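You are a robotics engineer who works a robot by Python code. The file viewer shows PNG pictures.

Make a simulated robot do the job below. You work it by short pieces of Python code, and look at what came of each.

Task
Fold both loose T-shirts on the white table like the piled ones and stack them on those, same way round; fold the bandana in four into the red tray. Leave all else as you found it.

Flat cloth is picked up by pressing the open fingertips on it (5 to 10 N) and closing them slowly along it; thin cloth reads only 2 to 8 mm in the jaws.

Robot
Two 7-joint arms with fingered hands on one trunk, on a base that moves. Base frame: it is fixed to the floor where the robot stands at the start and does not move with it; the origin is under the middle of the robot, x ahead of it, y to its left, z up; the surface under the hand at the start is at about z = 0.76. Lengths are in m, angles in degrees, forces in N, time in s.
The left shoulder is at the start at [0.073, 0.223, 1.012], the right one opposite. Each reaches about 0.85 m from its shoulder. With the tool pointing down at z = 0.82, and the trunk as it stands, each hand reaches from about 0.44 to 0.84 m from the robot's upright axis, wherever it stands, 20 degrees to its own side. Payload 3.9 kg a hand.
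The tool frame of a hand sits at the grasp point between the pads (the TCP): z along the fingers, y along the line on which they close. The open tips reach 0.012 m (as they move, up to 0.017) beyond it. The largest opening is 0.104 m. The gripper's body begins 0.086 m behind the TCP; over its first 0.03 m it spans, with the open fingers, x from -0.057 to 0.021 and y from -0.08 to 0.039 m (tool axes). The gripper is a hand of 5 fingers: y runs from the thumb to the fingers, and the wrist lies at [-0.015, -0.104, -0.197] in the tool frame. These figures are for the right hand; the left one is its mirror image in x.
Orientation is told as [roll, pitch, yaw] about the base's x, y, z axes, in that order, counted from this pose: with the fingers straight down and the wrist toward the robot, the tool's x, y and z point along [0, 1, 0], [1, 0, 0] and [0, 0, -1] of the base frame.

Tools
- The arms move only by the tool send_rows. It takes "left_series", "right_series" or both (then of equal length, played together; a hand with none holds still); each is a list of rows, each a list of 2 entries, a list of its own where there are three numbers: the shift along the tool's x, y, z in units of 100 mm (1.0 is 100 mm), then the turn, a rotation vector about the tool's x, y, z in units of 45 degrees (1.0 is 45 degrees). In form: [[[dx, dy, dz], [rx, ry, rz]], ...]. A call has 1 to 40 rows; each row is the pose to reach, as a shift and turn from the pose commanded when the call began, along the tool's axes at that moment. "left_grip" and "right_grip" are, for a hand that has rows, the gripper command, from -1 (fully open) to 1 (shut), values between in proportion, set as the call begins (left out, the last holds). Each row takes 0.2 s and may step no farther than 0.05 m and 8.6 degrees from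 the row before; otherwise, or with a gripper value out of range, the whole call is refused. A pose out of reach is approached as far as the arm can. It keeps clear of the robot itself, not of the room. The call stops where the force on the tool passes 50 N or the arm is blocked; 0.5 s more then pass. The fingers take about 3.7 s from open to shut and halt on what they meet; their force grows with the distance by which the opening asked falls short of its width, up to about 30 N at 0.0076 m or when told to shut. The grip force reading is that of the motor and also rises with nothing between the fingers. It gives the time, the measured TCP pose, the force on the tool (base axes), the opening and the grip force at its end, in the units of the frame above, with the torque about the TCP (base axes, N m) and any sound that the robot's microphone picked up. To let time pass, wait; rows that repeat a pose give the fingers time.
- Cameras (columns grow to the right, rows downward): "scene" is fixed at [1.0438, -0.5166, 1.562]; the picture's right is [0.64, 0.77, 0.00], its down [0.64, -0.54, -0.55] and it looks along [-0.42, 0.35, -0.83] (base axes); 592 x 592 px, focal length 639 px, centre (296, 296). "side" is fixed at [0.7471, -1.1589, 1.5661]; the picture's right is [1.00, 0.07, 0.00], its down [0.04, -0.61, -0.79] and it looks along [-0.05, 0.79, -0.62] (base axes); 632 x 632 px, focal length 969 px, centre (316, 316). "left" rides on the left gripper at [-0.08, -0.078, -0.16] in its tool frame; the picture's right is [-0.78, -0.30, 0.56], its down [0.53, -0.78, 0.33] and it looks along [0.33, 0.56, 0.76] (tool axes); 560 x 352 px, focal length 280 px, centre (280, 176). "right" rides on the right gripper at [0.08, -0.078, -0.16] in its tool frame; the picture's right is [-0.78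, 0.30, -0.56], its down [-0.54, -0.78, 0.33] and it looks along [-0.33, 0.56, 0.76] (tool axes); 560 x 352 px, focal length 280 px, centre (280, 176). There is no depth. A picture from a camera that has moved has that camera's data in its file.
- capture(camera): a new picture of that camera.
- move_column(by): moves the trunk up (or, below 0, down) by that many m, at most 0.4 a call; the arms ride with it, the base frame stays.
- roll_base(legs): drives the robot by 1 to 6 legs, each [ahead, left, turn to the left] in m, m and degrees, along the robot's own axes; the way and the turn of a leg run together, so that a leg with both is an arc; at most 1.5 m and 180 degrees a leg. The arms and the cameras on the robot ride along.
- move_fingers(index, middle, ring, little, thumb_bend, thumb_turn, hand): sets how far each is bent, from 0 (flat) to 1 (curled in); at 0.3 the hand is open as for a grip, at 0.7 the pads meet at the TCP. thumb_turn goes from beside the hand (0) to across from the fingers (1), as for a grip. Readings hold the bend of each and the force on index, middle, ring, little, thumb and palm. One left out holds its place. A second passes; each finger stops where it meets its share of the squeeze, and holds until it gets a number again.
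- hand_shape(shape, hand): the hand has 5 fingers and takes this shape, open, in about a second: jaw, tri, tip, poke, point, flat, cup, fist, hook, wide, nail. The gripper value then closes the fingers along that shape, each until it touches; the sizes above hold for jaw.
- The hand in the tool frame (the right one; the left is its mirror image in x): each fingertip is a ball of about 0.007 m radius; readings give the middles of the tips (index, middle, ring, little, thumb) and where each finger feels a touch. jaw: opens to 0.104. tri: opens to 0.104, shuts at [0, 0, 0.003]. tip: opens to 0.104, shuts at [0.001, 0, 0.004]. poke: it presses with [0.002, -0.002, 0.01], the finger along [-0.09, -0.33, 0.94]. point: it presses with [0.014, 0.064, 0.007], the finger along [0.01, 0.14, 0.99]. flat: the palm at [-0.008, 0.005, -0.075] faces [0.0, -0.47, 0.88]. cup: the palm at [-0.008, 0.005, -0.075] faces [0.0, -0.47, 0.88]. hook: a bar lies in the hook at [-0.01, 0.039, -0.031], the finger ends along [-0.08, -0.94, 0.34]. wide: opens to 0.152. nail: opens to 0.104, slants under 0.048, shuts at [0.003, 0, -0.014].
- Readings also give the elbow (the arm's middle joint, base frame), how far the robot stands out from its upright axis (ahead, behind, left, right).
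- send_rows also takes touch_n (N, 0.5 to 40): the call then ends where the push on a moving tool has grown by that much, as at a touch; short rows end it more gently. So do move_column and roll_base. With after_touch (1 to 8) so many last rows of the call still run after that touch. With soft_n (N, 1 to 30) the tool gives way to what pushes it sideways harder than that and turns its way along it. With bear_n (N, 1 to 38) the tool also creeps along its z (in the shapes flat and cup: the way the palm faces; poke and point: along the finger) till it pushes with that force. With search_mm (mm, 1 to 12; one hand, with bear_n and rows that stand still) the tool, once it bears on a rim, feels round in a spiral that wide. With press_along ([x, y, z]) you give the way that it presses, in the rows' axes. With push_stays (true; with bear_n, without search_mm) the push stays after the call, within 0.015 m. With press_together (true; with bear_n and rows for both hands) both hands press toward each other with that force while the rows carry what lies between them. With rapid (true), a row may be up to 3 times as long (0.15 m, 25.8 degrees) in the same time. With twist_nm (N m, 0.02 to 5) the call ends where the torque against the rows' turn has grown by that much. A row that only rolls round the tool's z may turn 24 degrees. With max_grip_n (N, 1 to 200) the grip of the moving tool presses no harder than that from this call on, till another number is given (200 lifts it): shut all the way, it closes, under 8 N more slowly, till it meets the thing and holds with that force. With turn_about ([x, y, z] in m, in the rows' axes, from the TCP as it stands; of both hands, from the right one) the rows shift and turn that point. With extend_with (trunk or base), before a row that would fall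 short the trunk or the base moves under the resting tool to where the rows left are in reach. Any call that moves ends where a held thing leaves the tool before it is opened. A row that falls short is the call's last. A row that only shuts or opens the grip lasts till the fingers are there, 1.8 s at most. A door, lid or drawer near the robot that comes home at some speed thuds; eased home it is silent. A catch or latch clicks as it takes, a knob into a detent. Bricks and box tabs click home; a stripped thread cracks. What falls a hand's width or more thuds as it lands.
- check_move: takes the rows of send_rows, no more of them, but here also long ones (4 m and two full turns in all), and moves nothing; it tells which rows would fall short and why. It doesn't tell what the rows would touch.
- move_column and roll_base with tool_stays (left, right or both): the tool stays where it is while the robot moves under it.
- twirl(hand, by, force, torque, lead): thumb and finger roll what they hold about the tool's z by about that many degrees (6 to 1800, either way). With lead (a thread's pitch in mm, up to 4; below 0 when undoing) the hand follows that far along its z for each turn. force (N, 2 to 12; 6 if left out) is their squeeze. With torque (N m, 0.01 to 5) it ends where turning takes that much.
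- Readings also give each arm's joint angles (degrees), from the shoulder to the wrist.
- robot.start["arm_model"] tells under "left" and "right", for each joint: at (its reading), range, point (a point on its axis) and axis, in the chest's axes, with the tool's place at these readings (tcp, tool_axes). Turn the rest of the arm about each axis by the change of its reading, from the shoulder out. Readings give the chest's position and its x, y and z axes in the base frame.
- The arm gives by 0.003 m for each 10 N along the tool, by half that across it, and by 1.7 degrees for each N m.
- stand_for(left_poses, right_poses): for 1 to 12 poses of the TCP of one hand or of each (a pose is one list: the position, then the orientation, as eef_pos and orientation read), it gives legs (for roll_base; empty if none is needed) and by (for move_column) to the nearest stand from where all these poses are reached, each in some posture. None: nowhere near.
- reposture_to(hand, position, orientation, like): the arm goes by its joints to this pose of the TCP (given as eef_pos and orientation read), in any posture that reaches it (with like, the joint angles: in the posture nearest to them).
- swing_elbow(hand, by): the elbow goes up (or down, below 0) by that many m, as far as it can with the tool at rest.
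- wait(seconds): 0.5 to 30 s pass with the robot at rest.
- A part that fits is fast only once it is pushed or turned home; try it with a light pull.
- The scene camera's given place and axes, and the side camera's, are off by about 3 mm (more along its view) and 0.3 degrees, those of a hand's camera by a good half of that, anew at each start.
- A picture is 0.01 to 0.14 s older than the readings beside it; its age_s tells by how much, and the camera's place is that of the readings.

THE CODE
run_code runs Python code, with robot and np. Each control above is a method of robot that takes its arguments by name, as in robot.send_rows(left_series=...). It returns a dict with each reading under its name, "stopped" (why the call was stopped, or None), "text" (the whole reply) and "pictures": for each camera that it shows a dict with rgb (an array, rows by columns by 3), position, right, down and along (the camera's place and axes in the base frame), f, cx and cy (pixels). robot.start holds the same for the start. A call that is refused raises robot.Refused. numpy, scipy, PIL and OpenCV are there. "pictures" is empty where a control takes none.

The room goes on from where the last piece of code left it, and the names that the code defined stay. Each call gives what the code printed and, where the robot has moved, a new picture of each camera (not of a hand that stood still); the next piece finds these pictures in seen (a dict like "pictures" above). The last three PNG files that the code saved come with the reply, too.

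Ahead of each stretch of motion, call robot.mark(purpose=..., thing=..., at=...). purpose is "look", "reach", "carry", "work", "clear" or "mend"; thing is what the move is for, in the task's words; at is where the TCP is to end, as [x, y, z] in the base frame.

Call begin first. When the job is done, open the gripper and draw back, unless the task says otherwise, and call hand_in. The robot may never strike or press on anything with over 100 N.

Request:
begin()

```text
The code runs in /workdir/runs/start0.
clock: 0.0
left_eef_pos: [0.4943, 0.1191, 0.9043]
left_orientation: [0.0, 0.1, 0.1]
left_wrist_force: [0.0, 0.0, 0.0]
left_moment: [0.0, 0.0, 0.0]
left_grip_width: 0.1037
left_gripper_force: 0.0
left_shape: jaw
left_bend: [0.3, 0.3, 0.3, 0.3, 0.3, 0.97]
left_finger forces: [0.0, 0.0, 0.0, 0.0, 0.0, 0.0]
left_fingertips: [[-0.0058, 0.0582, 0.0024], [0.0107, 0.0594, 0.0039], [0.0284, 0.0593, 0.0002], [0.043, 0.0569, -0.0195], [0.0001, -0.0597, 0.0016]]
left_joint angles: [103.3, 40.5, -72.1, 122.2, 63.2, -98.1, 75.6]
left_elbow: [0.335, 0.421, 1.02]
right_eef_pos: [0.4165, -0.2839, 1.0053]
right_orientation: [0.0, 0.1, 0.0]
right_wrist_force: [0.0, 0.0, 0.0]
right_moment: [0.0, 0.0, 0.0]
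right_grip_width: 0.1037
right_gripper_force: 0.1
right_shape: jaw
right_bend: [0.3, 0.3, 0.3, 0.3, 0.3, 0.97]
right_finger forces: [0.0, 0.0, 0.1, 0.1, 0.0, 0.1]
right_fingertips: [[0.0057, 0.0579, 0.003], [-0.0107, 0.0583, 0.0034], [-0.0279, 0.0591, -0.0004], [-0.0433, 0.0571, -0.0189], [0.0001, -0.0582, 0.0027]]
right_joint angles: [14.8, 121.0, 26.0, 127.6, 103.2, -65.1, 50.6]
right_elbow: [0.085, -0.499, 1.188]
trunk travel left (down, up): [-0.141, 0.25]
robot x, y, heading: [-0.0002, 0.001, -0.1]
stands out: [0.57, 0.44, 0.49, 0.58]
chest position: [0.0355, -0.0007, 1.0198]
chest axes: [[0.975, 0.0002, -0.2221], [0.0, 1.0, 0.0007], [0.2221, -0.0007, 0.975]]
at 0 s; pictures: scene, right, left, side
```

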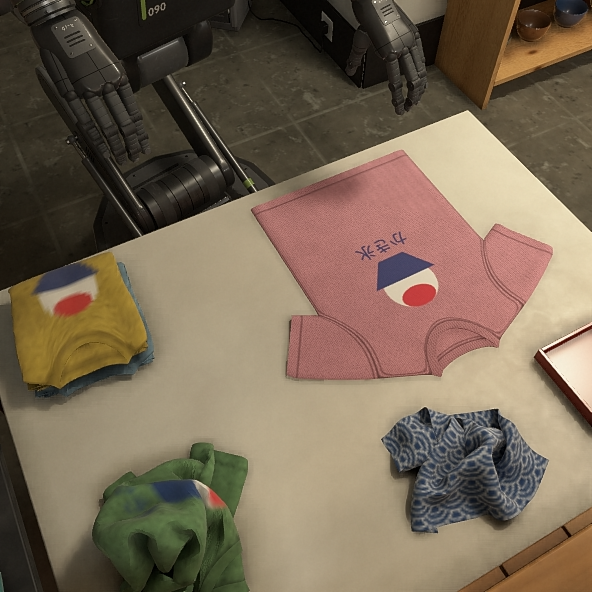

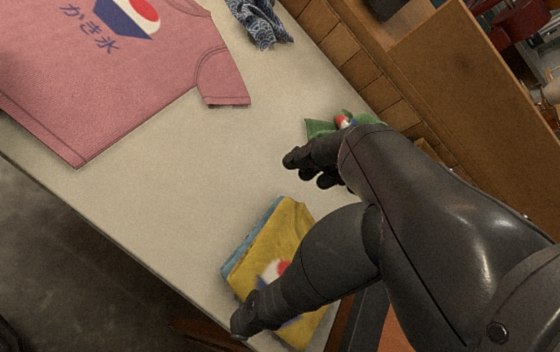

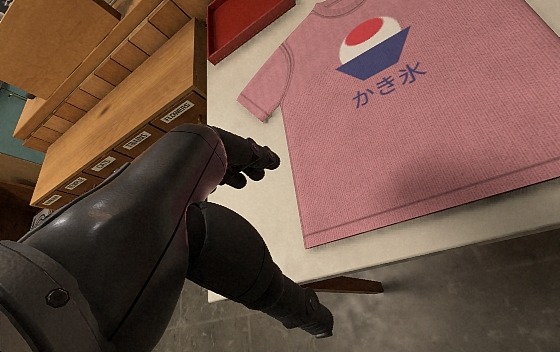

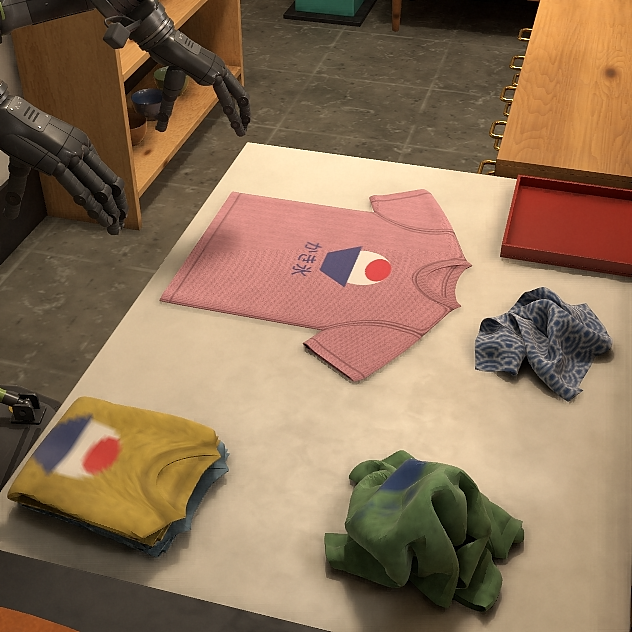

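```python
import numpy as np, cv2
from PIL import Image
print(robot.start.keys())
P=robot.start['pictures']
for k,v in P.items():
    print(k,{a:(b if a!='rgb' else b.shape) for a,b in v.items()})
print(robot.start['arm_model'])
def ray(c,u,v):
    return np.array(c['along'])+np.array(c['right'])*(u-c['cx'])/c['f']+np.array(c['down'])*(v-c['cy'])/c['f']
def bp(c,u,v,z=0.76):
    d=ray(c,u,v);p=np.array(c['position']);return p+d*(z-p[2])/d[2]
def proj(c,X):
    X=np.asarray(X,float)-np.array(c['position'])
    d=X@np.array(c['along'])
    return np.stack([c['cx']+c['f']*(X@np.array(c['right']))/d,c['cy']+c['f']*(X@np.array(c['down']))/d],-1)
def ortho(c,z=0.76,xr=(0.3,1.2),yr=(-0.75,0.55),s=800,grid=True):
    # image: up = +x, left=+y
    W=int((yr[1]-yr[0])*s);H=int((xr[1]-xr[0])*s)
    yy=yr[1]-(np.arange(W)+.5)/s;xx=xr[1]-(np.arange(H)+.5)/s
    Y,X=np.meshgrid(yy,xx)
    pts=np.stack([X,Y,np.full_like(X,z)],-1)
    uv=proj(c,pts).astype(np.float32)
    dep=(pts-np.array(c['position']))@np.array(c['along'])
    im=cv2.remap(np.ascontiguousarray(c['rgb']),uv[...,0]-.5,uv[...,1]-.5,cv2.INTER_CUBIC)
    im[dep<0.01]=0
    if grid:
        st=0.1 if s<1100 else 0.05
        ov=im.copy()
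        for x in np.arange(np.ceil(xr[0]/st-1e-6)*st,xr[1],st):
            r=int((xr[1]-x)*s);cv2.line(ov,(0,r),(W,r),(0,255,255),1)
        for y in np.arange(np.ceil(yr[0]/st-1e-6)*st,yr[1],st):
            q=int((yr[1]-y)*s);cv2.line(ov,(q,0),(q,H),(0,255,255),1)
        im=cv2.addWeighted(ov,.3,im,.7,0)
        for x in np.arange(np.ceil(xr[0]/st-1e-6)*st,xr[1],st):
            r=int((xr[1]-x)*s);cv2.putText(im,'%.2f'%x,(2,r-2),0,.4,(255,255,0),1)
        for y in np.arange(np.ceil(yr[0]/st-1e-6)*st,yr[1],st):
            q=int((yr[1]-y)*s);cv2.putText(im,'%.2f'%y,(q+2,12),0,.4,(255,255,0),1)
    return im
def save(im,n): Image.fromarray(im).save(n)
save(ortho(P['scene']),'o_scene.png');save(ortho(P['side']),'o_side.png')
save(cv2.resize(P['side']['rgb'],None,fx=2,fy=2,interpolation=cv2.INTER_CUBIC),'side2.png')
```

```text
dict_keys(['stopped', 'text', 'clock', 'left_eef_pos', 'left_orientation', 'left_wrist_force', 'left_moment', 'left_grip_width', 'left_gripper_force', 'left_shape', 'left_bend', 'left_finger forces', 'left_fingertips', 'left_joint angles', 'left_elbow', 'right_eef_pos', 'right_orientation', 'right_wrist_force', 'right_moment', 'right_grip_width', 'right_gripper_force', 'right_shape', 'right_bend', 'right_finger forces', 'right_fingertips', 'right_joint angles', 'right_elbow', 'trunk travel left (down, up)', 'robot x, y, heading', 'stands out', 'chest position', 'chest axes', 'pictures', 'arm_model'])
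scene {'position': array([ 1.0438, -0.5166,  1.562 ]), 'right': array([0.6426, 0.7662, 0.    ]), 'down': array([ 0.6388, -0.5357, -0.5523]), 'along': array([-0.4232,  0.3549, -0.8336]), 'f': 638.8, 'cx': 296.0, 'cy': 296.0, 'age_s': 0.028, 'rgb': (592, 592, 3)}
right {'position': array([ 0.3397, -0.2032,  1.1658]), 'right': array([ 0.2983, -0.7754,  0.5565]), 'down': array([-0.7757, -0.5368, -0.3321]), 'along': array([ 0.5563, -0.3326, -0.7616]), 'f': 280.4, 'cx': 280.0, 'cy': 176.0, 'age_s': 0.028, 'rgb': (352, 560, 3)}
left {'position': array([0.4172, 0.0385, 1.0637]), 'right': array([-0.2929, -0.7768, -0.5575]), 'down': array([-0.7789,  0.532 , -0.332 ]), 'along': array([ 0.5544,  0.337 , -0.7609]), 'f': 280.4, 'cx': 280.0, 'cy': 176.0, 'age_s': 0.025, 'rgb': (352, 560, 3)}
side {'position': array([ 0.7471, -1.1589,  1.5661]), 'right': array([0.9977, 0.0672, 0.    ]), 'down': array([ 0.0414, -0.6146, -0.7877]), 'along': array([-0.0529,  0.7859, -0.616 ]), 'f': 969.3, 'cx': 316.0, 'cy': 316.0, 'age_s': 0.055, 'rgb': (632, 632, 3)}
{'left': {'at': [103.33, 40.46, -72.14, 122.22, 63.2, -98.07, 75.57], 'range': [[-66.0, 170.0], [-23.0, 147.0], [-147.0, 147.0], [2.0, 144.0], [-164.0, 164.0], [-115.0, 115.0], [-172.0, 172.0]], 'point': [[0.0384, 0.1542, 0.0003], [0.0384, 0.2237, 0.0002], [0.1112, 0.2875, 0.0175], [0.2915, 0.4218, 0.0668], [0.3148, 0.3324, 0.1016], [0.3258, 0.1353, 0.1592], [0.3678, 0.1353, 0.1237]], 'axis': [[-0.0001, -1.0, 0.0007], [-0.232, 0.0007, 0.9727], [-0.7402, -0.6489, -0.1761], [0.4144, -0.234, -0.8795], [-0.0534, 0.9585, -0.2802], [-0.6241, -0.251, -0.7399], [-0.7643, -0.0006, 0.6449]], 'slides': [False, False, False, False, False, False, False], 'tcp': [0.4715, 0.1203, -0.0099], 'tool_axes': [[-0.0016, 1.0, -0.001], [0.975, 0.0018, 0.2223], [0.2223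, -0.0007, -0.975]]}, 'right': {'at': [14.8, 120.96, 25.95, 127.61, 103.24, -65.09, 50.64], 'range': [[-66.0, 170.0], [-23.0, 147.0], [-147.0, 147.0], [2.0, 144.0], [-164.0, 164.0], [-115.0, 115.0], [-172.0, 172.0]], 'point': [[0.0384, -0.1529, 0.0005], [0.0384, -0.2224, 0.0005], [0.0254, -0.3066, 0.0494], [0.0105, -0.4987, 0.1754], [0.0848, -0.4416, 0.2067], [0.2273, -0.2973, 0.2409], [0.2693, -0.2974, 0.2054]], 'axis': [[-0.0001, -1.0, 0.0007], [-0.9664, 0.0, -0.2569], [-0.1323, -0.8572, 0.4977], [-0.621, 0.463, 0.6324], [0.6928, 0.7017, 0.1665], [0.4991, -0.6332, 0.5916], [0.764, -0.0008, -0.6453]], 'slides': [False, False, False, False, False, False, False], 'tcp': [0.3729, -0.2825, 0.0717], 'tool_axes': [[-0.0002, 1.0, -0.0014], [0.9751, 0.0005, 0.2218], [0.2218, -0.0014, -0.9751]]}}
at 0 s; pictures: o_scene.png, o_side.png, side2.png
```

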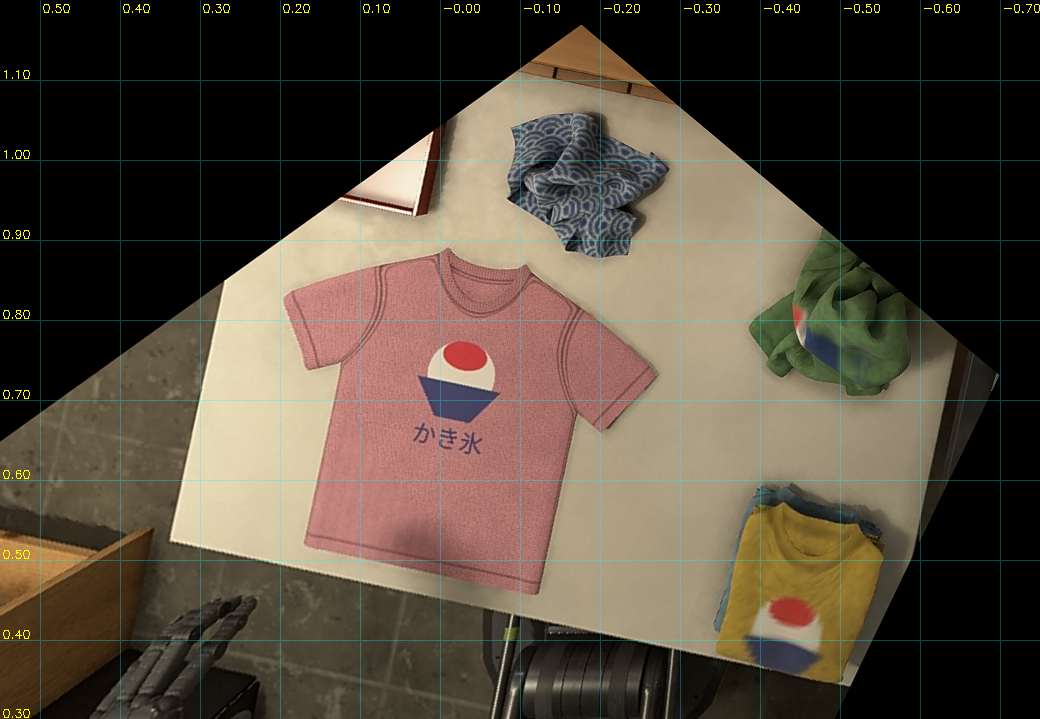

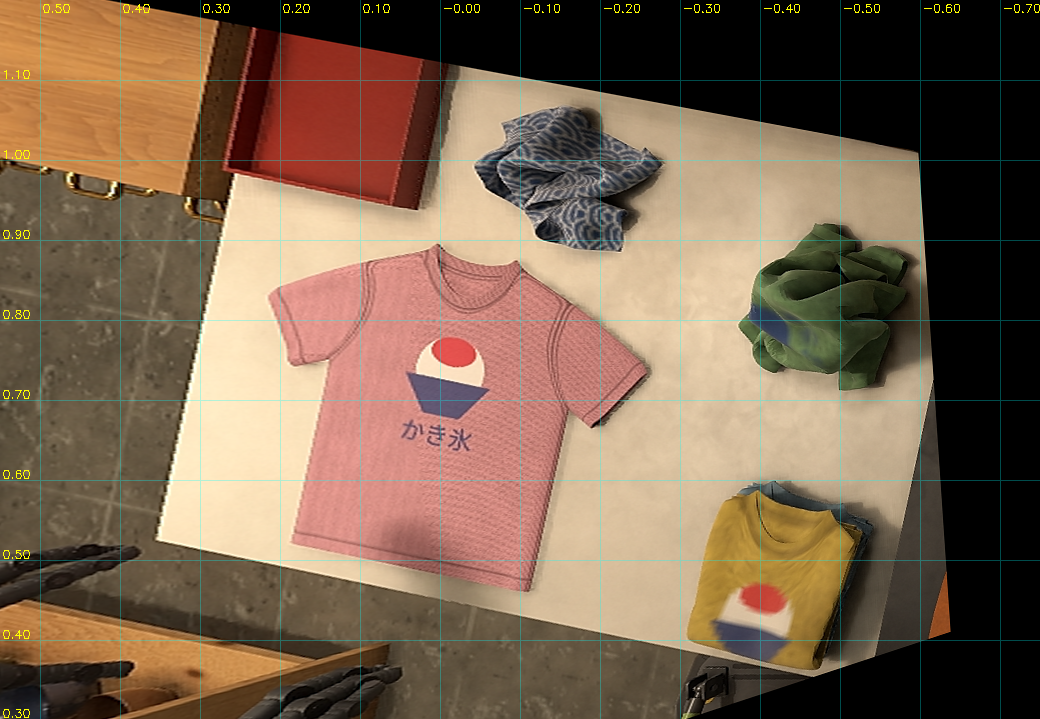

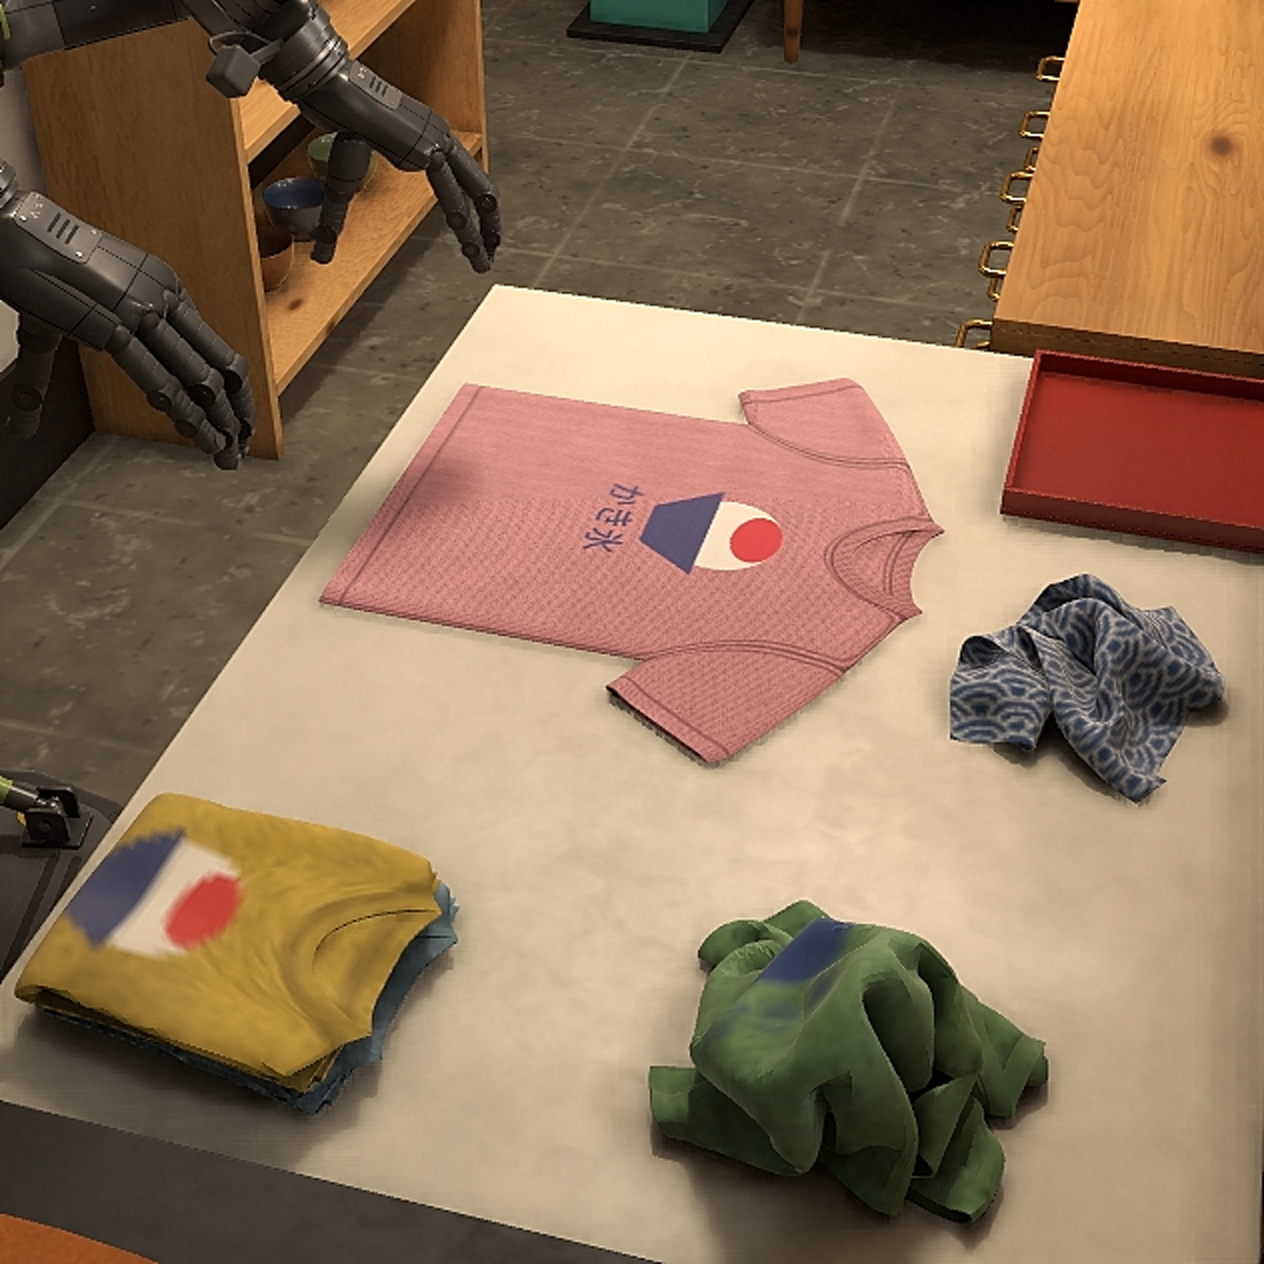

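```python
def tri(obs):
    A=np.zeros((3,3));b=np.zeros(3)
    for c,u,v in obs:
        d=ray(c,u,v);d/=np.linalg.norm(d);M=np.eye(3)-np.outer(d,d);A+=M;b+=M@np.array(c['position'])
    X=np.linalg.solve(A,b)
    return X,[np.round(proj(c,X)-[u,v],1).tolist() for c,u,v in obs]
S,D,Lc,Rc=P['scene'],P['side'],P['left'],P['right']
print(tri([(S,468.5,110.5),(D,247.5,142.5)]))
print(tri([(S,402,150),(D,232.5,192),(Lc,305,248)]))
print(tri([(S,251,210),(D,160,300.5),(Rc,78,169)]))
print(tri([(S,418.5,295),(D,378,270),(Lc,364,31)]))
print(tri([(S,286,376),(D,356,382),(Rc,251,104)]))
print(tri([(S,73,304),(D,102,455)]))
def crop(c,box,k=4):
    x0,y0,x1,y1=box
    return cv2.resize(np.ascontiguousarray(c['rgb'][y0:y1,x0:x1]),None,fx=k,fy=k,interpolation=cv2.INTER_CUBIC)
a=crop(S,(0,230,190,420),4);b=crop(D,(0,380,240,570),4)
save(np.hstack([a,b]),'pile.png')
a=crop(S,(70,412,270,592),4);b=crop(D,(310,440,540,620),4)
save(np.hstack([a,b]),'green.png')
a=crop(S,(370,390,560,550),5);b=crop(D,(460,265,630,425),5)
save(np.hstack([a,b]),'band.png')
```

```text
(array([0.53015005, 0.32837467, 0.7713259 ]), [[-0.2, -1.3], [0.9, 1.1]])
(array([0.52406499, 0.16766585, 0.76865779]), [[2.1, -2.0], [-0.1, 0.8], [3.1, -0.5]])
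(array([ 0.46385134, -0.1231668 ,  0.7685543 ]), [[1.5, -1.3], [-0.4, 0.8], [2.0, 1.0]])
(array([ 0.75787584, -0.03142283,  0.76705488]), [[3.1, -1.3], [-1.1, 1.6], [2.0, -1.3]])
(array([ 0.73441965, -0.26905583,  0.76645397]), [[3.4, -1.0], [-1.7, 1.0], [1.5, 1.0]])
(array([ 0.46706553, -0.44391667,  0.80333954]), [[0.0, 0.3], [-0.3, -0.3]])
at 0 s; pictures: pile.png, green.png, band.png
```

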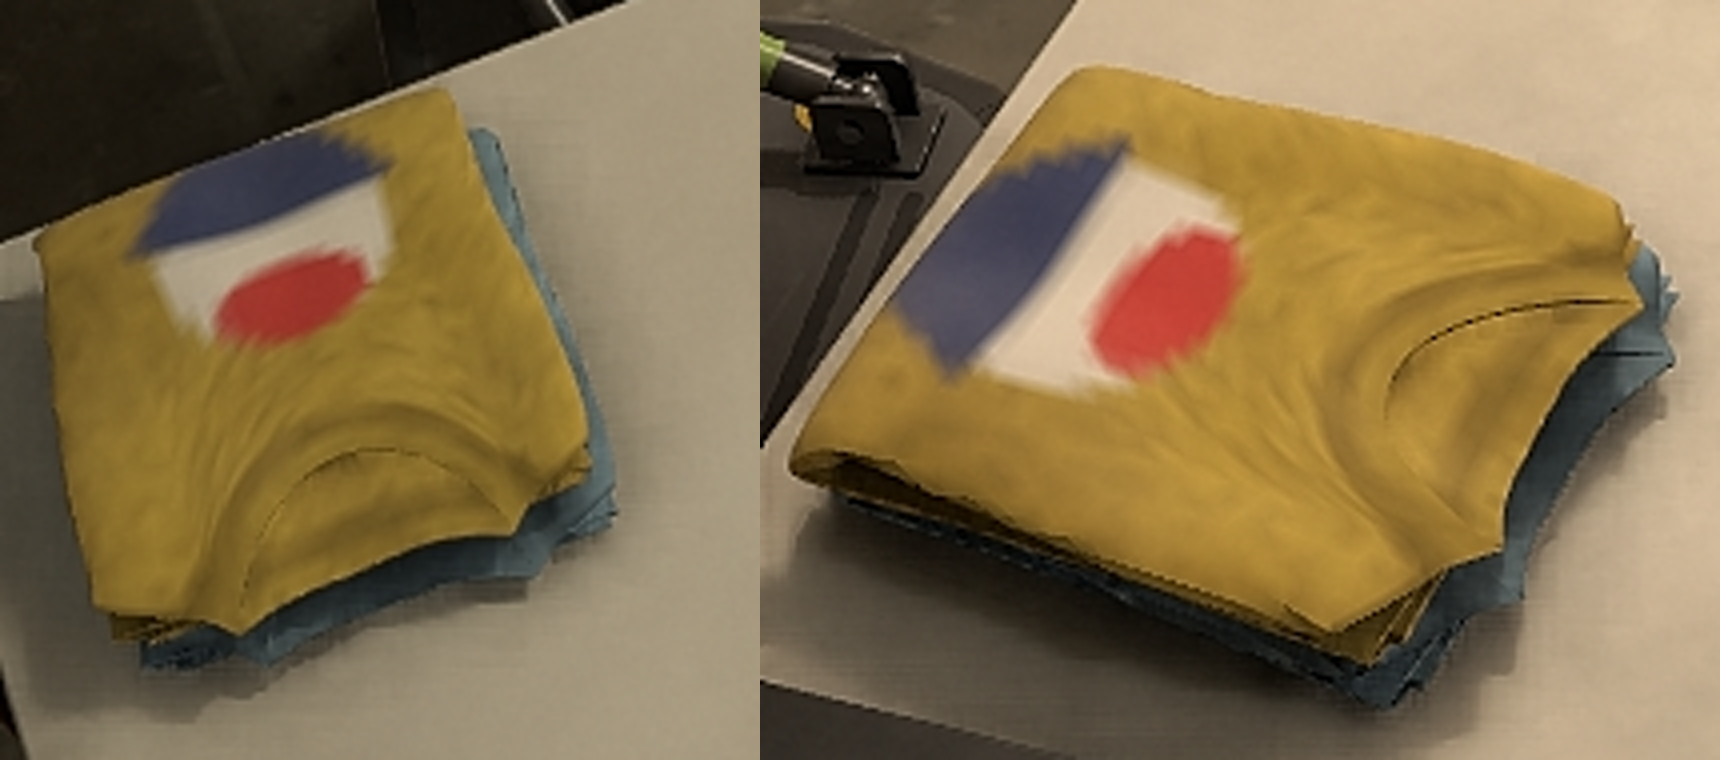

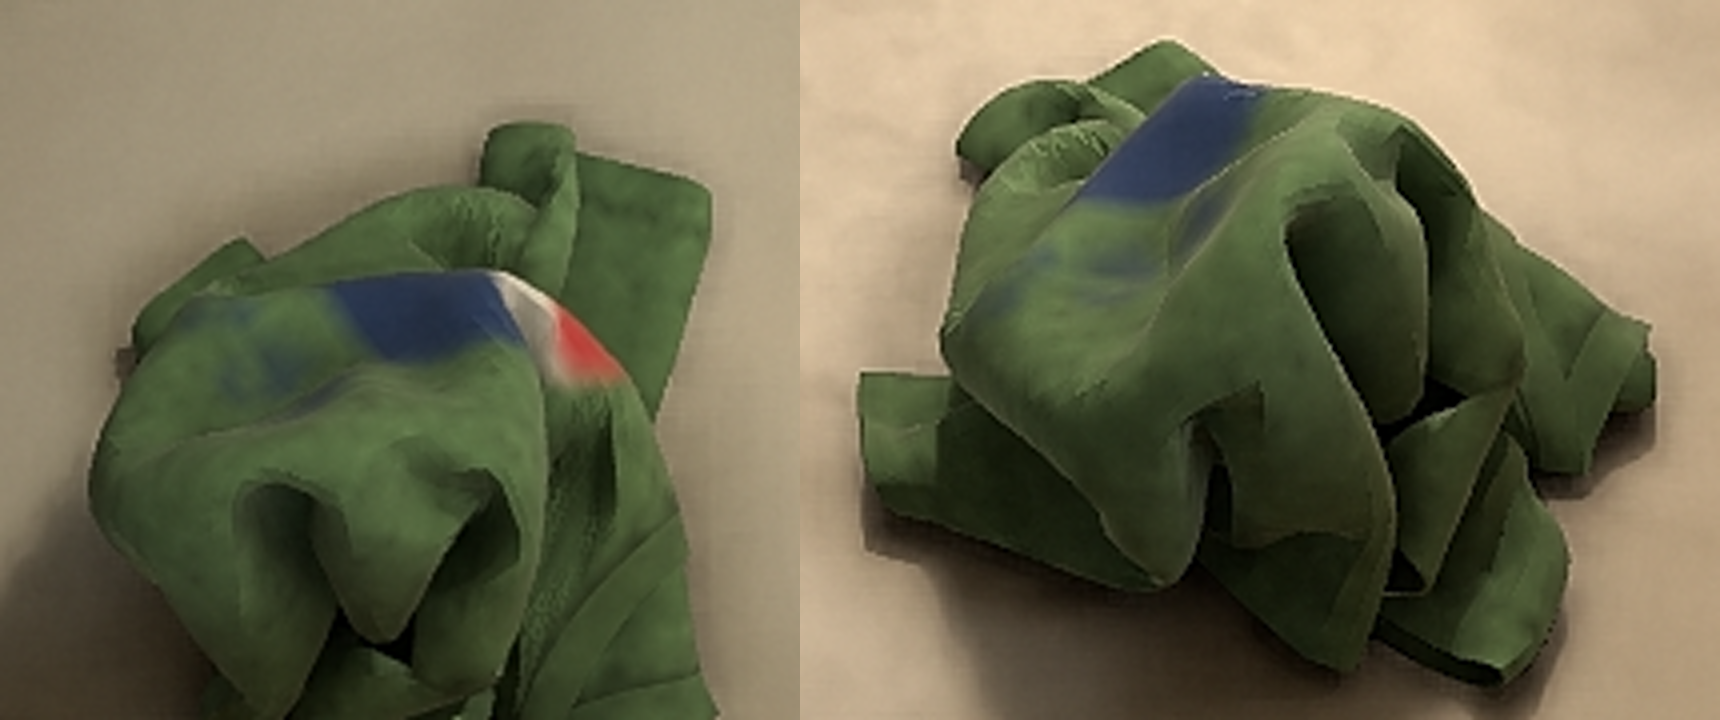

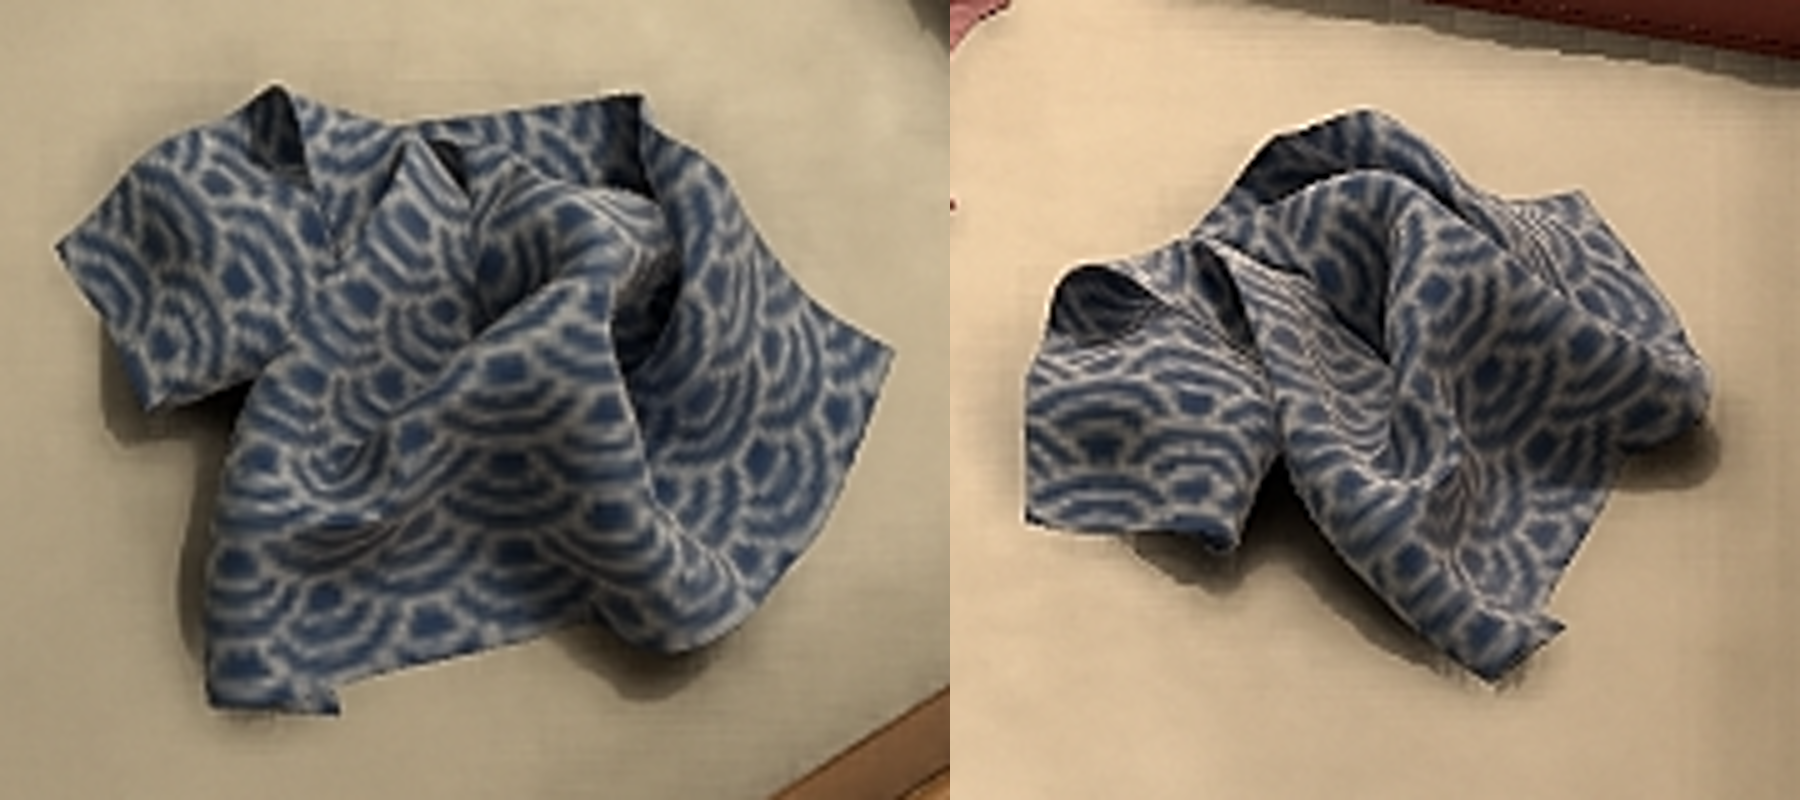

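```python
from scipy.spatial.transform import Rotation as Rot, Slerp
ZT=0.765
for c,pts in ((S,[(468.5,110.5),(0,290),(200,211.5),(592,256),(0,400),(50,592),(460,592),(592,508)]),(D,[(247.5,142.5),(0,488),(100,340),(490,176),(0,550),(330,632)])):
    print([np.round(bp(c,u,v,ZT),3).tolist() for u,v in pts])
for z in (0.0,0.15,0.3,0.45):
    print(z,[np.round(bp(S,u,v,z),3).tolist() for u,v in [(271,185),(245,158),(180,195),(100,240)]],[np.round(bp(D,u,v,z),3).tolist() for u,v in [(60,402),(25,408)]])
save(crop(S,(40,0,330,270),4),'base.png')
```

```text
[[0.529, 0.333, 0.765], [0.344, -0.512, 0.765], [0.411, -0.191, 0.765], [0.879, 0.225, 0.765], [0.511, -0.592, 0.765], [0.77, -0.654, 0.765], [1.071, -0.295, 0.765], [1.112, -0.1, 0.765]]
[[0.526, 0.344, 0.765], [0.354, -0.465, 0.765], [0.401, -0.206, 0.765], [0.939, 0.256, 0.765], [0.381, -0.547, 0.765], [0.724, -0.621, 0.765]]
0.0 [[-0.141, 0.369, 0.0], [-0.296, 0.379, 0.0], [-0.298, 0.112, 0.0], [-0.302, -0.185, 0.0]] [[0.033, 0.471, 0.0], [-0.043, 0.445, 0.0]]
0.15 [[-0.027, 0.284, 0.15], [-0.167, 0.293, 0.15], [-0.169, 0.052, 0.15], [-0.173, -0.217, 0.15]] [[0.101, 0.314, 0.15], [0.033, 0.291, 0.15]]
0.3 [[0.087, 0.199, 0.3], [-0.038, 0.207, 0.3], [-0.04, -0.008, 0.3], [-0.043, -0.249, 0.3]] [[0.17, 0.158, 0.3], [0.108, 0.138, 0.3]]
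0.45 [[0.201, 0.114, 0.45], [0.09, 0.121, 0.45], [0.089, -0.069, 0.45], [0.086, -0.28, 0.45]] [[0.238, 0.002, 0.45], [0.184, -0.016, 0.45]]
at 0 s; pictures: base.png
```

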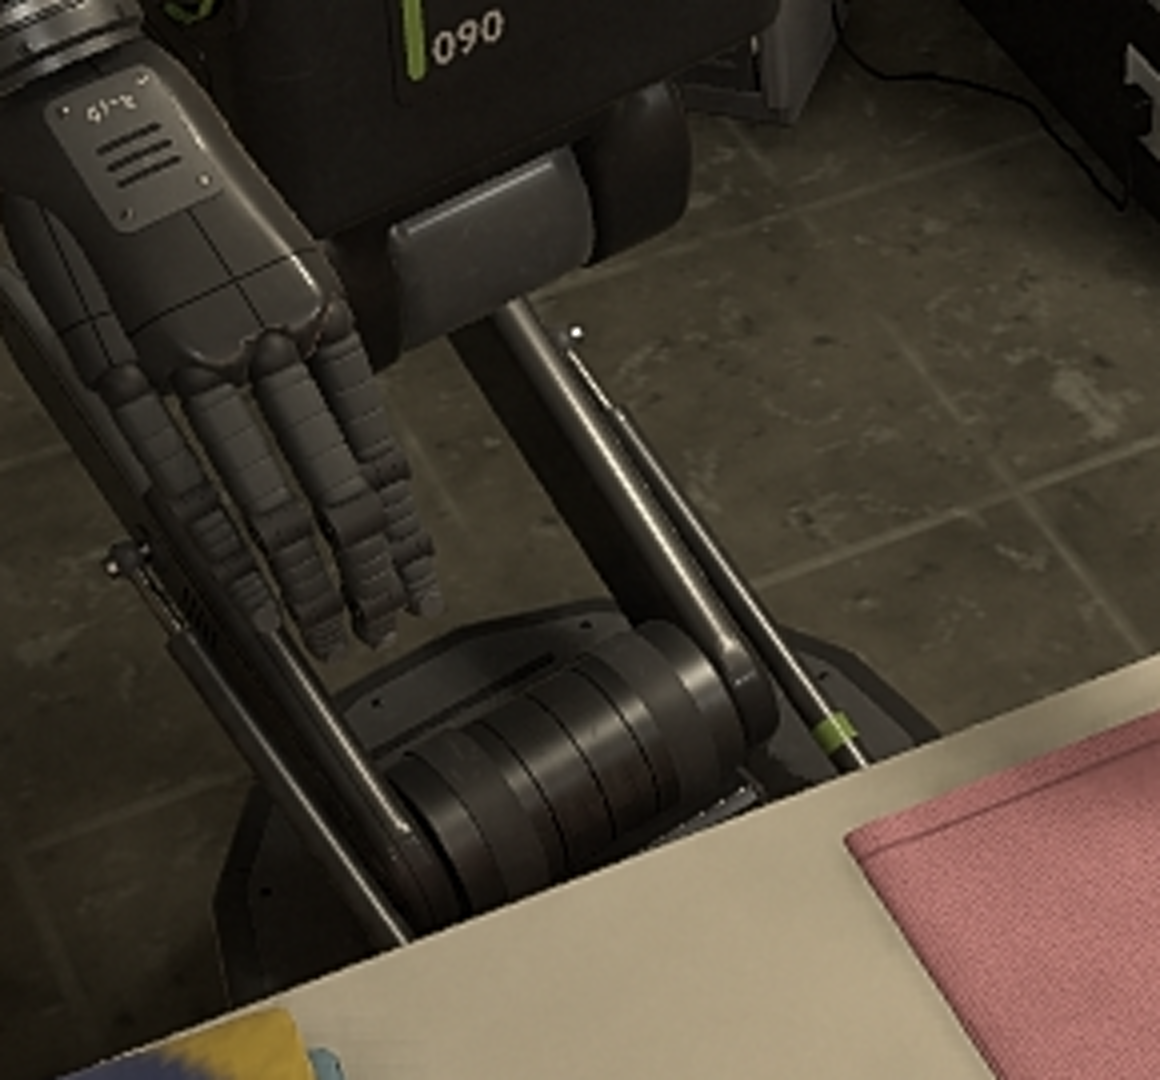

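```python
TH=np.radians(-12.1)
RT=Rot.from_euler('z',TH); MT=RT.as_matrix()
def t2b(p): return np.asarray(p,float)@MT.T
def b2t(p): return np.asarray(p,float)@MT
def camT(c):
    d=dict(c)
    for k in ('position','right','down','along'): d[k]=b2t(c[k])
    return d
def top(c,z=None,ur=(0.4,1.15),vr=(-0.5,0.5),s=1000,grid=True):
    return ortho(camT(c),ZT+0.003 if z is None else z,ur,vr,s,grid)
save(top(S,s=1200),'o_scene.png');save(top(D,s=1200),'o_side.png')
save(np.hstack([top(S,0.803,(0.42,0.72),(-0.5,-0.2),2000),top(D,0.803,(0.42,0.72),(-0.5,-0.2),2000)]),'pile.png')
R0=np.array([[0,1,0],[1,0,0],[0,0,-1.]]).T
def ori2R(o): return Rot.from_euler('xyz',o,degrees=True)*Rot.from_matrix(R0)
def R2ori(R): return (R*Rot.from_matrix(R0).inv()).as_euler('xyz',degrees=True)
print(ori2R(robot.start['left_orientation']).as_matrix())
print(robot.start['text'])
```

```text
[[-1.74532837e-03  9.99996954e-01 -1.74532571e-03]
 [ 9.99998477e-01  1.74532571e-03 -3.04617110e-06]
 [ 2.16840434e-19 -1.74532837e-03 -9.99998477e-01]]
clock: 0.0
left_eef_pos: [0.4943, 0.1191, 0.9043]
left_orientation: [0.0, 0.1, 0.1]
left_wrist_force: [0.0, 0.0, 0.0]
left_moment: [0.0, 0.0, 0.0]
left_grip_width: 0.1037
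left_gripper_force: 0.0
left_shape: jaw
left_bend: [0.3, 0.3, 0.3, 0.3, 0.3, 0.97]
left_finger forces: [0.0, 0.0, 0.0, 0.0, 0.0, 0.0]
left_fingertips: [[-0.0058, 0.0582, 0.0024], [0.0107, 0.0594, 0.0039], [0.0284, 0.0593, 0.0002], [0.043, 0.0569, -0.0195], [0.0001, -0.0597, 0.0016]]
left_joint angles: [103.3, 40.5, -72.1, 122.2, 63.2, -98.1, 75.6]
left_elbow: [0.335, 0.421, 1.02]
right_eef_pos: [0.4165, -0.2839, 1.0053]
right_orientation: [0.0, 0.1, 0.0]
right_wrist_force: [0.0, 0.0, 0.0]
right_moment: [0.0, 0.0, 0.0]
right_grip_width: 0.1037
right_gripper_force: 0.1
right_shape: jaw
right_bend: [0.3, 0.3, 0.3, 0.3, 0.3, 0.97]
right_finger forces: [0.0, 0.0, 0.1, 0.1, 0.0, 0.1]
right_fingertips: [[0.0057, 0.0579, 0.003], [-0.0107, 0.0583, 0.0034], [-0.0279, 0.0591, -0.0004], [-0.0433, 0.0571, -0.0189], [0.0001, -0.0582, 0.0027]]
right_joint angles: [14.8, 121.0, 26.0, 127.6, 103.2, -65.1, 50.6]
right_elbow: [0.085, -0.499, 1.188]
trunk travel left (down, up): [-0.141, 0.25]
robot x, y, heading: [-0.0002, 0.001, -0.1]
stands out: [0.57, 0.44, 0.49, 0.58]
chest position: [0.0355, -0.0007, 1.0198]
chest axes: [[0.975, 0.0002, -0.2221], [0.0, 1.0, 0.0007], [0.2221, -0.0007, 0.975]]
at 0 s; pictures: o_scene.png, o_side.png, pile.png
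```

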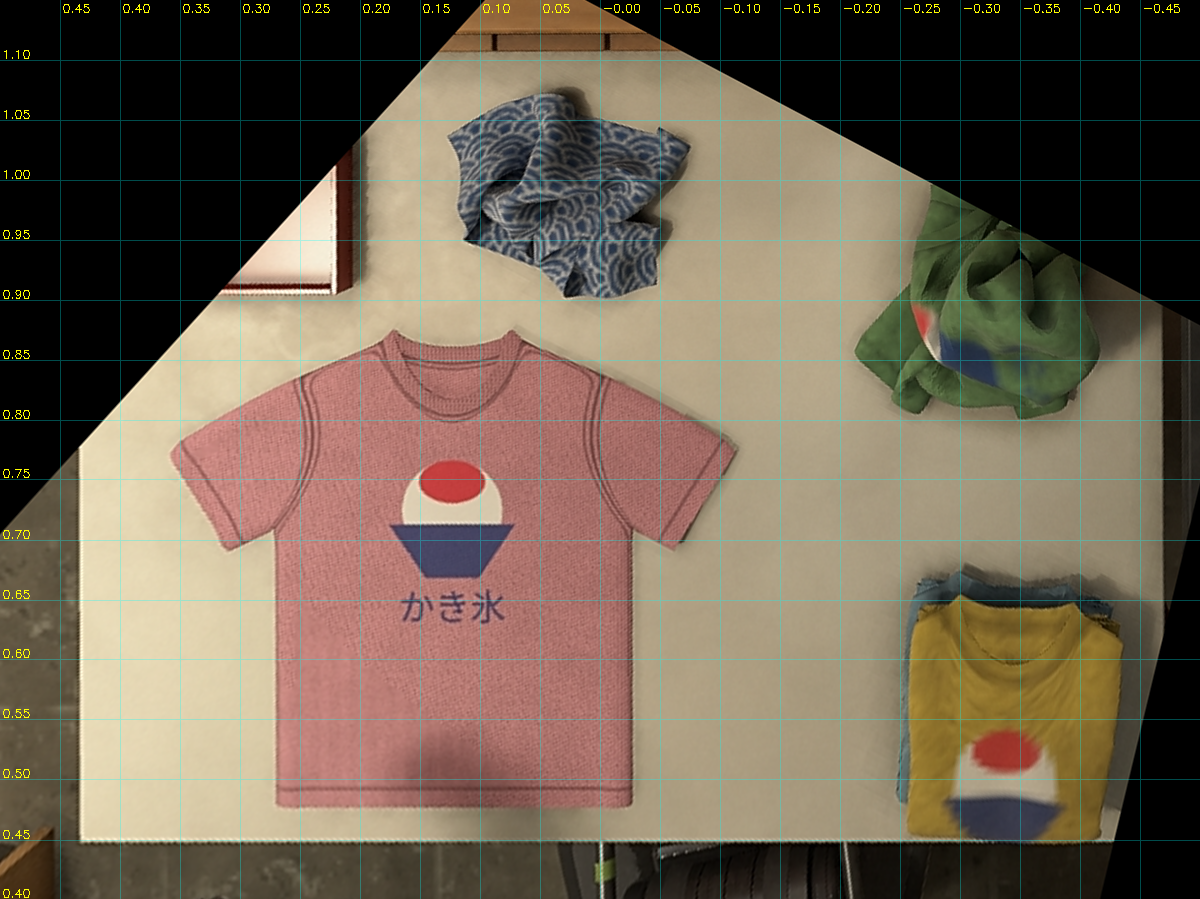

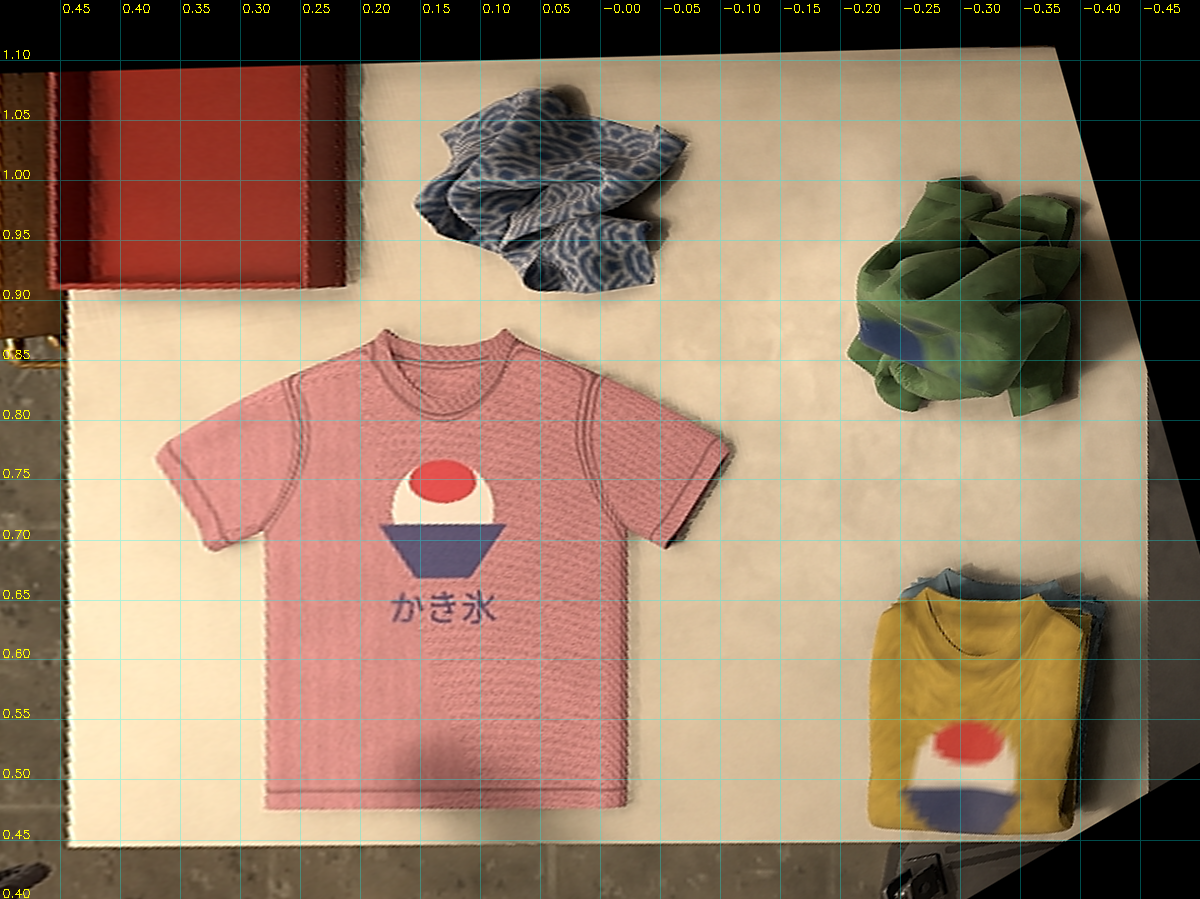

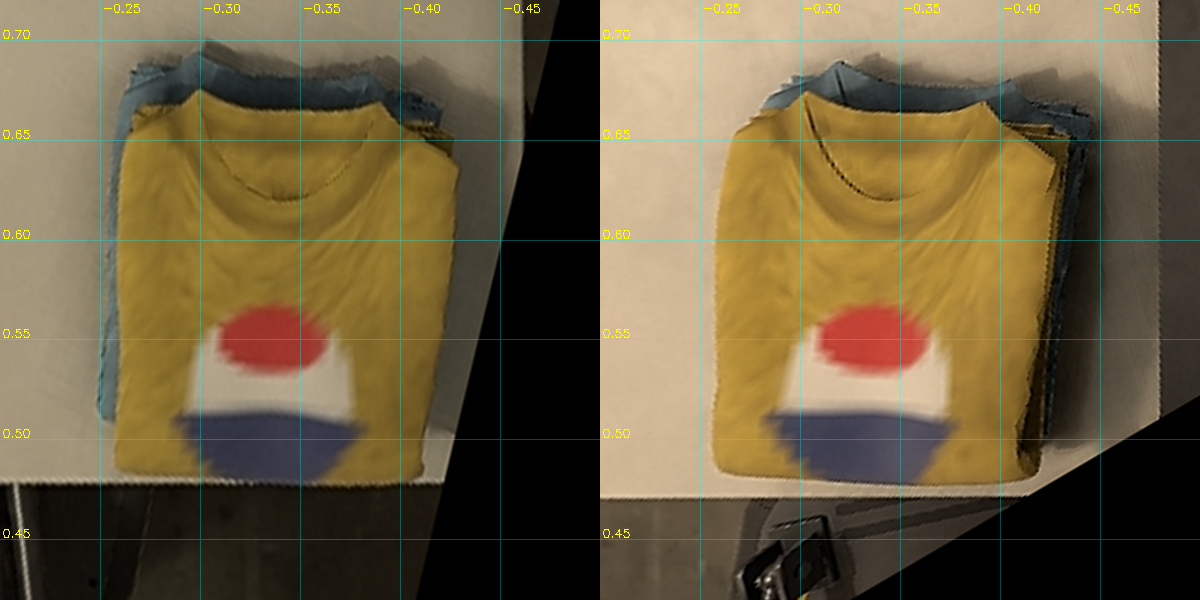

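```python
LAST=robot.start
def RTool(yaw=0,pitch=0,roll=0):
    # orientation in table frame: tilt (pitch>0: fingers swing forward along tool +y; roll about the tool's y) then yaw
    return RT*Rot.from_euler('z',yaw,degrees=True)*Rot.from_euler('y',-pitch,degrees=True)*Rot.from_euler('x',roll,degrees=True)*Rot.from_matrix(R0)
def cur(h,r=None):
    r=LAST if r is None else r
    return np.array(r[h+'_eef_pos']),ori2R(r[h+'_orientation'])
def rel(p0,R0_,p,R):
    return [(R0_.inv().apply(np.asarray(p)-p0)/0.1).tolist(),((R0_.inv()*R).as_rotvec(degrees=True)/45).tolist()]
def virt(p,R,stand):
    # pose (table-frame p, base R) seen from a virtual stand (u,v,yaw in table frame) -> same pose relative to the present stand
    x,y,hd=LAST['robot x, y, heading']
    Rv=RT*Rot.from_euler('z',stand[2],degrees=True);pv=t2b([stand[0],stand[1],0])
    Rc_=Rot.from_euler('z',hd,degrees=True)
    Q=Rc_*Rv.inv()
    return Q.apply(t2b(p)-pv)+[x,y,0],Q*R
def chk(L=None,R=None,stand=None):
    kw={}
    for h,W in (('left',L),('right',R)):
        if W is None: continue
        p0,Q0=cur(h);rows=[]
        for p,Q in W:
            pp,QQ=(t2b(p),Q) if stand is None else virt(p,Q,stand)
            rows.append(rel(p0,Q0,pp,QQ))
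        kw[h+'_series']=rows
    return robot.check_move(**kw)
for ub in (0.05,0.12):
    st=(ub,0.126,0)
    def side(sg,yaw):
        return [((0.83,0.126+sg*0.125,0.85),RTool(-sg*yaw)),((0.83,0.126+sg*0.125,0.777),RTool(-sg*yaw)),((0.85,0.126+sg*0.125,1.2),RTool(-sg*yaw,40)),((0.88,0.126+sg*0.125,1.15),RTool(-sg*yaw,40)),((0.65,0.126+sg*0.125,0.92),RTool(-sg*yaw,20)),((0.52,0.126+sg*0.125,0.78),RTool(-sg*yaw,0))]
    r=chk(side(1,20),side(-1,20),st);print(ub,r)
```

```text
0.05 {'stopped': None, 'text': 'right hand would fall short: row 1, 2, 3, 4, 5 (row 1: joint 1, 2 at its end (1 is at the shoulder); short by 0.102 m and 4.0 degrees; another posture of the arm reaches the last pose; with extend_with the robot looks for a place from which the rows are in reach)\nleft fingertips at the last pose, as now bent (base frame): [[0.522, 0.1, 0.778], [0.528, 0.116, 0.777], [0.535, 0.131, 0.781], [0.538, 0.147, 0.8], [0.414, 0.146, 0.779]]\nright fingertips at the last pose, as now bent (base frame): [[0.521, -0.099, 0.778], [0.528, -0.114, 0.777], [0.534, -0.13, 0.781], [0.537, -0.145, 0.8], [0.413, -0.144, 0.779]]', 'right hand would fall short': 'row 1, 2, 3, 4, 5 (row 1: joint 1, 2 at its end (1 is at the shoulder); short by 0.102 m and 4.0 degrees; another posture of the arm reaches the last pose; with extend_with the robot looks for a place from which the rows are in reach)', 'left fingertips at the last pose, as now bent (base frame)': [[0.522, 0.1, 0.778], [0.528, 0.116, 0.777], [0.535, 0.131, 0.781], [0.538, 0.147, 0.8], [0.414, 0.146, 0.779]], 'right fingertips at the last pose, as now bent (base frame)': [[0.521, -0.099, 0.778], [0.528, -0.114, 0.777], [0.534, -0.13, 0.781], [0.537, -0.145, 0.8], [0.413, -0.144, 0.779]], 'pictures': {}}
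0.12 {'stopped': None, 'text': 'right hand would fall short: row 1, 2, 3, 4 (row 1: joint 1, 2 at its end (1 is at the shoulder); short by 0.039 m and 2.0 degrees; another posture of the arm reaches the last pose; with extend_with the robot looks for a place from which the rows are in reach)\nleft fingertips at the last pose, as now bent (base frame): [[0.452, 0.1, 0.778], [0.458, 0.116, 0.777], [0.465, 0.132, 0.781], [0.468, 0.147, 0.8], [0.344, 0.146, 0.779]]\nright fingertips at the last pose, as now bent (base frame): [[0.451, -0.099, 0.778], [0.458, -0.114, 0.777], [0.464, -0.13, 0.781], [0.467, -0.145, 0.8], [0.343, -0.144, 0.779]]', 'right hand would fall short': 'row 1, 2, 3, 4 (row 1: joint 1, 2 at its end (1 is at the shoulder); short by 0.039 m and 2.0 degrees; another posture of the arm reaches the last pose; with extend_with the robot looks for a place from which the rows are in reach)', 'left fingertips at the last pose, as now bent (base frame)': [[0.452, 0.1, 0.778], [0.458, 0.116, 0.777], [0.465, 0.132, 0.781], [0.468, 0.147, 0.8], [0.344, 0.146, 0.779]], 'right fingertips at the last pose, as now bent (base frame)': [[0.451, -0.099, 0.778], [0.458, -0.114, 0.777], [0.464, -0.13, 0.781], [0.467, -0.145, 0.8], [0.343, -0.144, 0.779]], 'pictures': {}}
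at 0 s; pictures: scene, side
```

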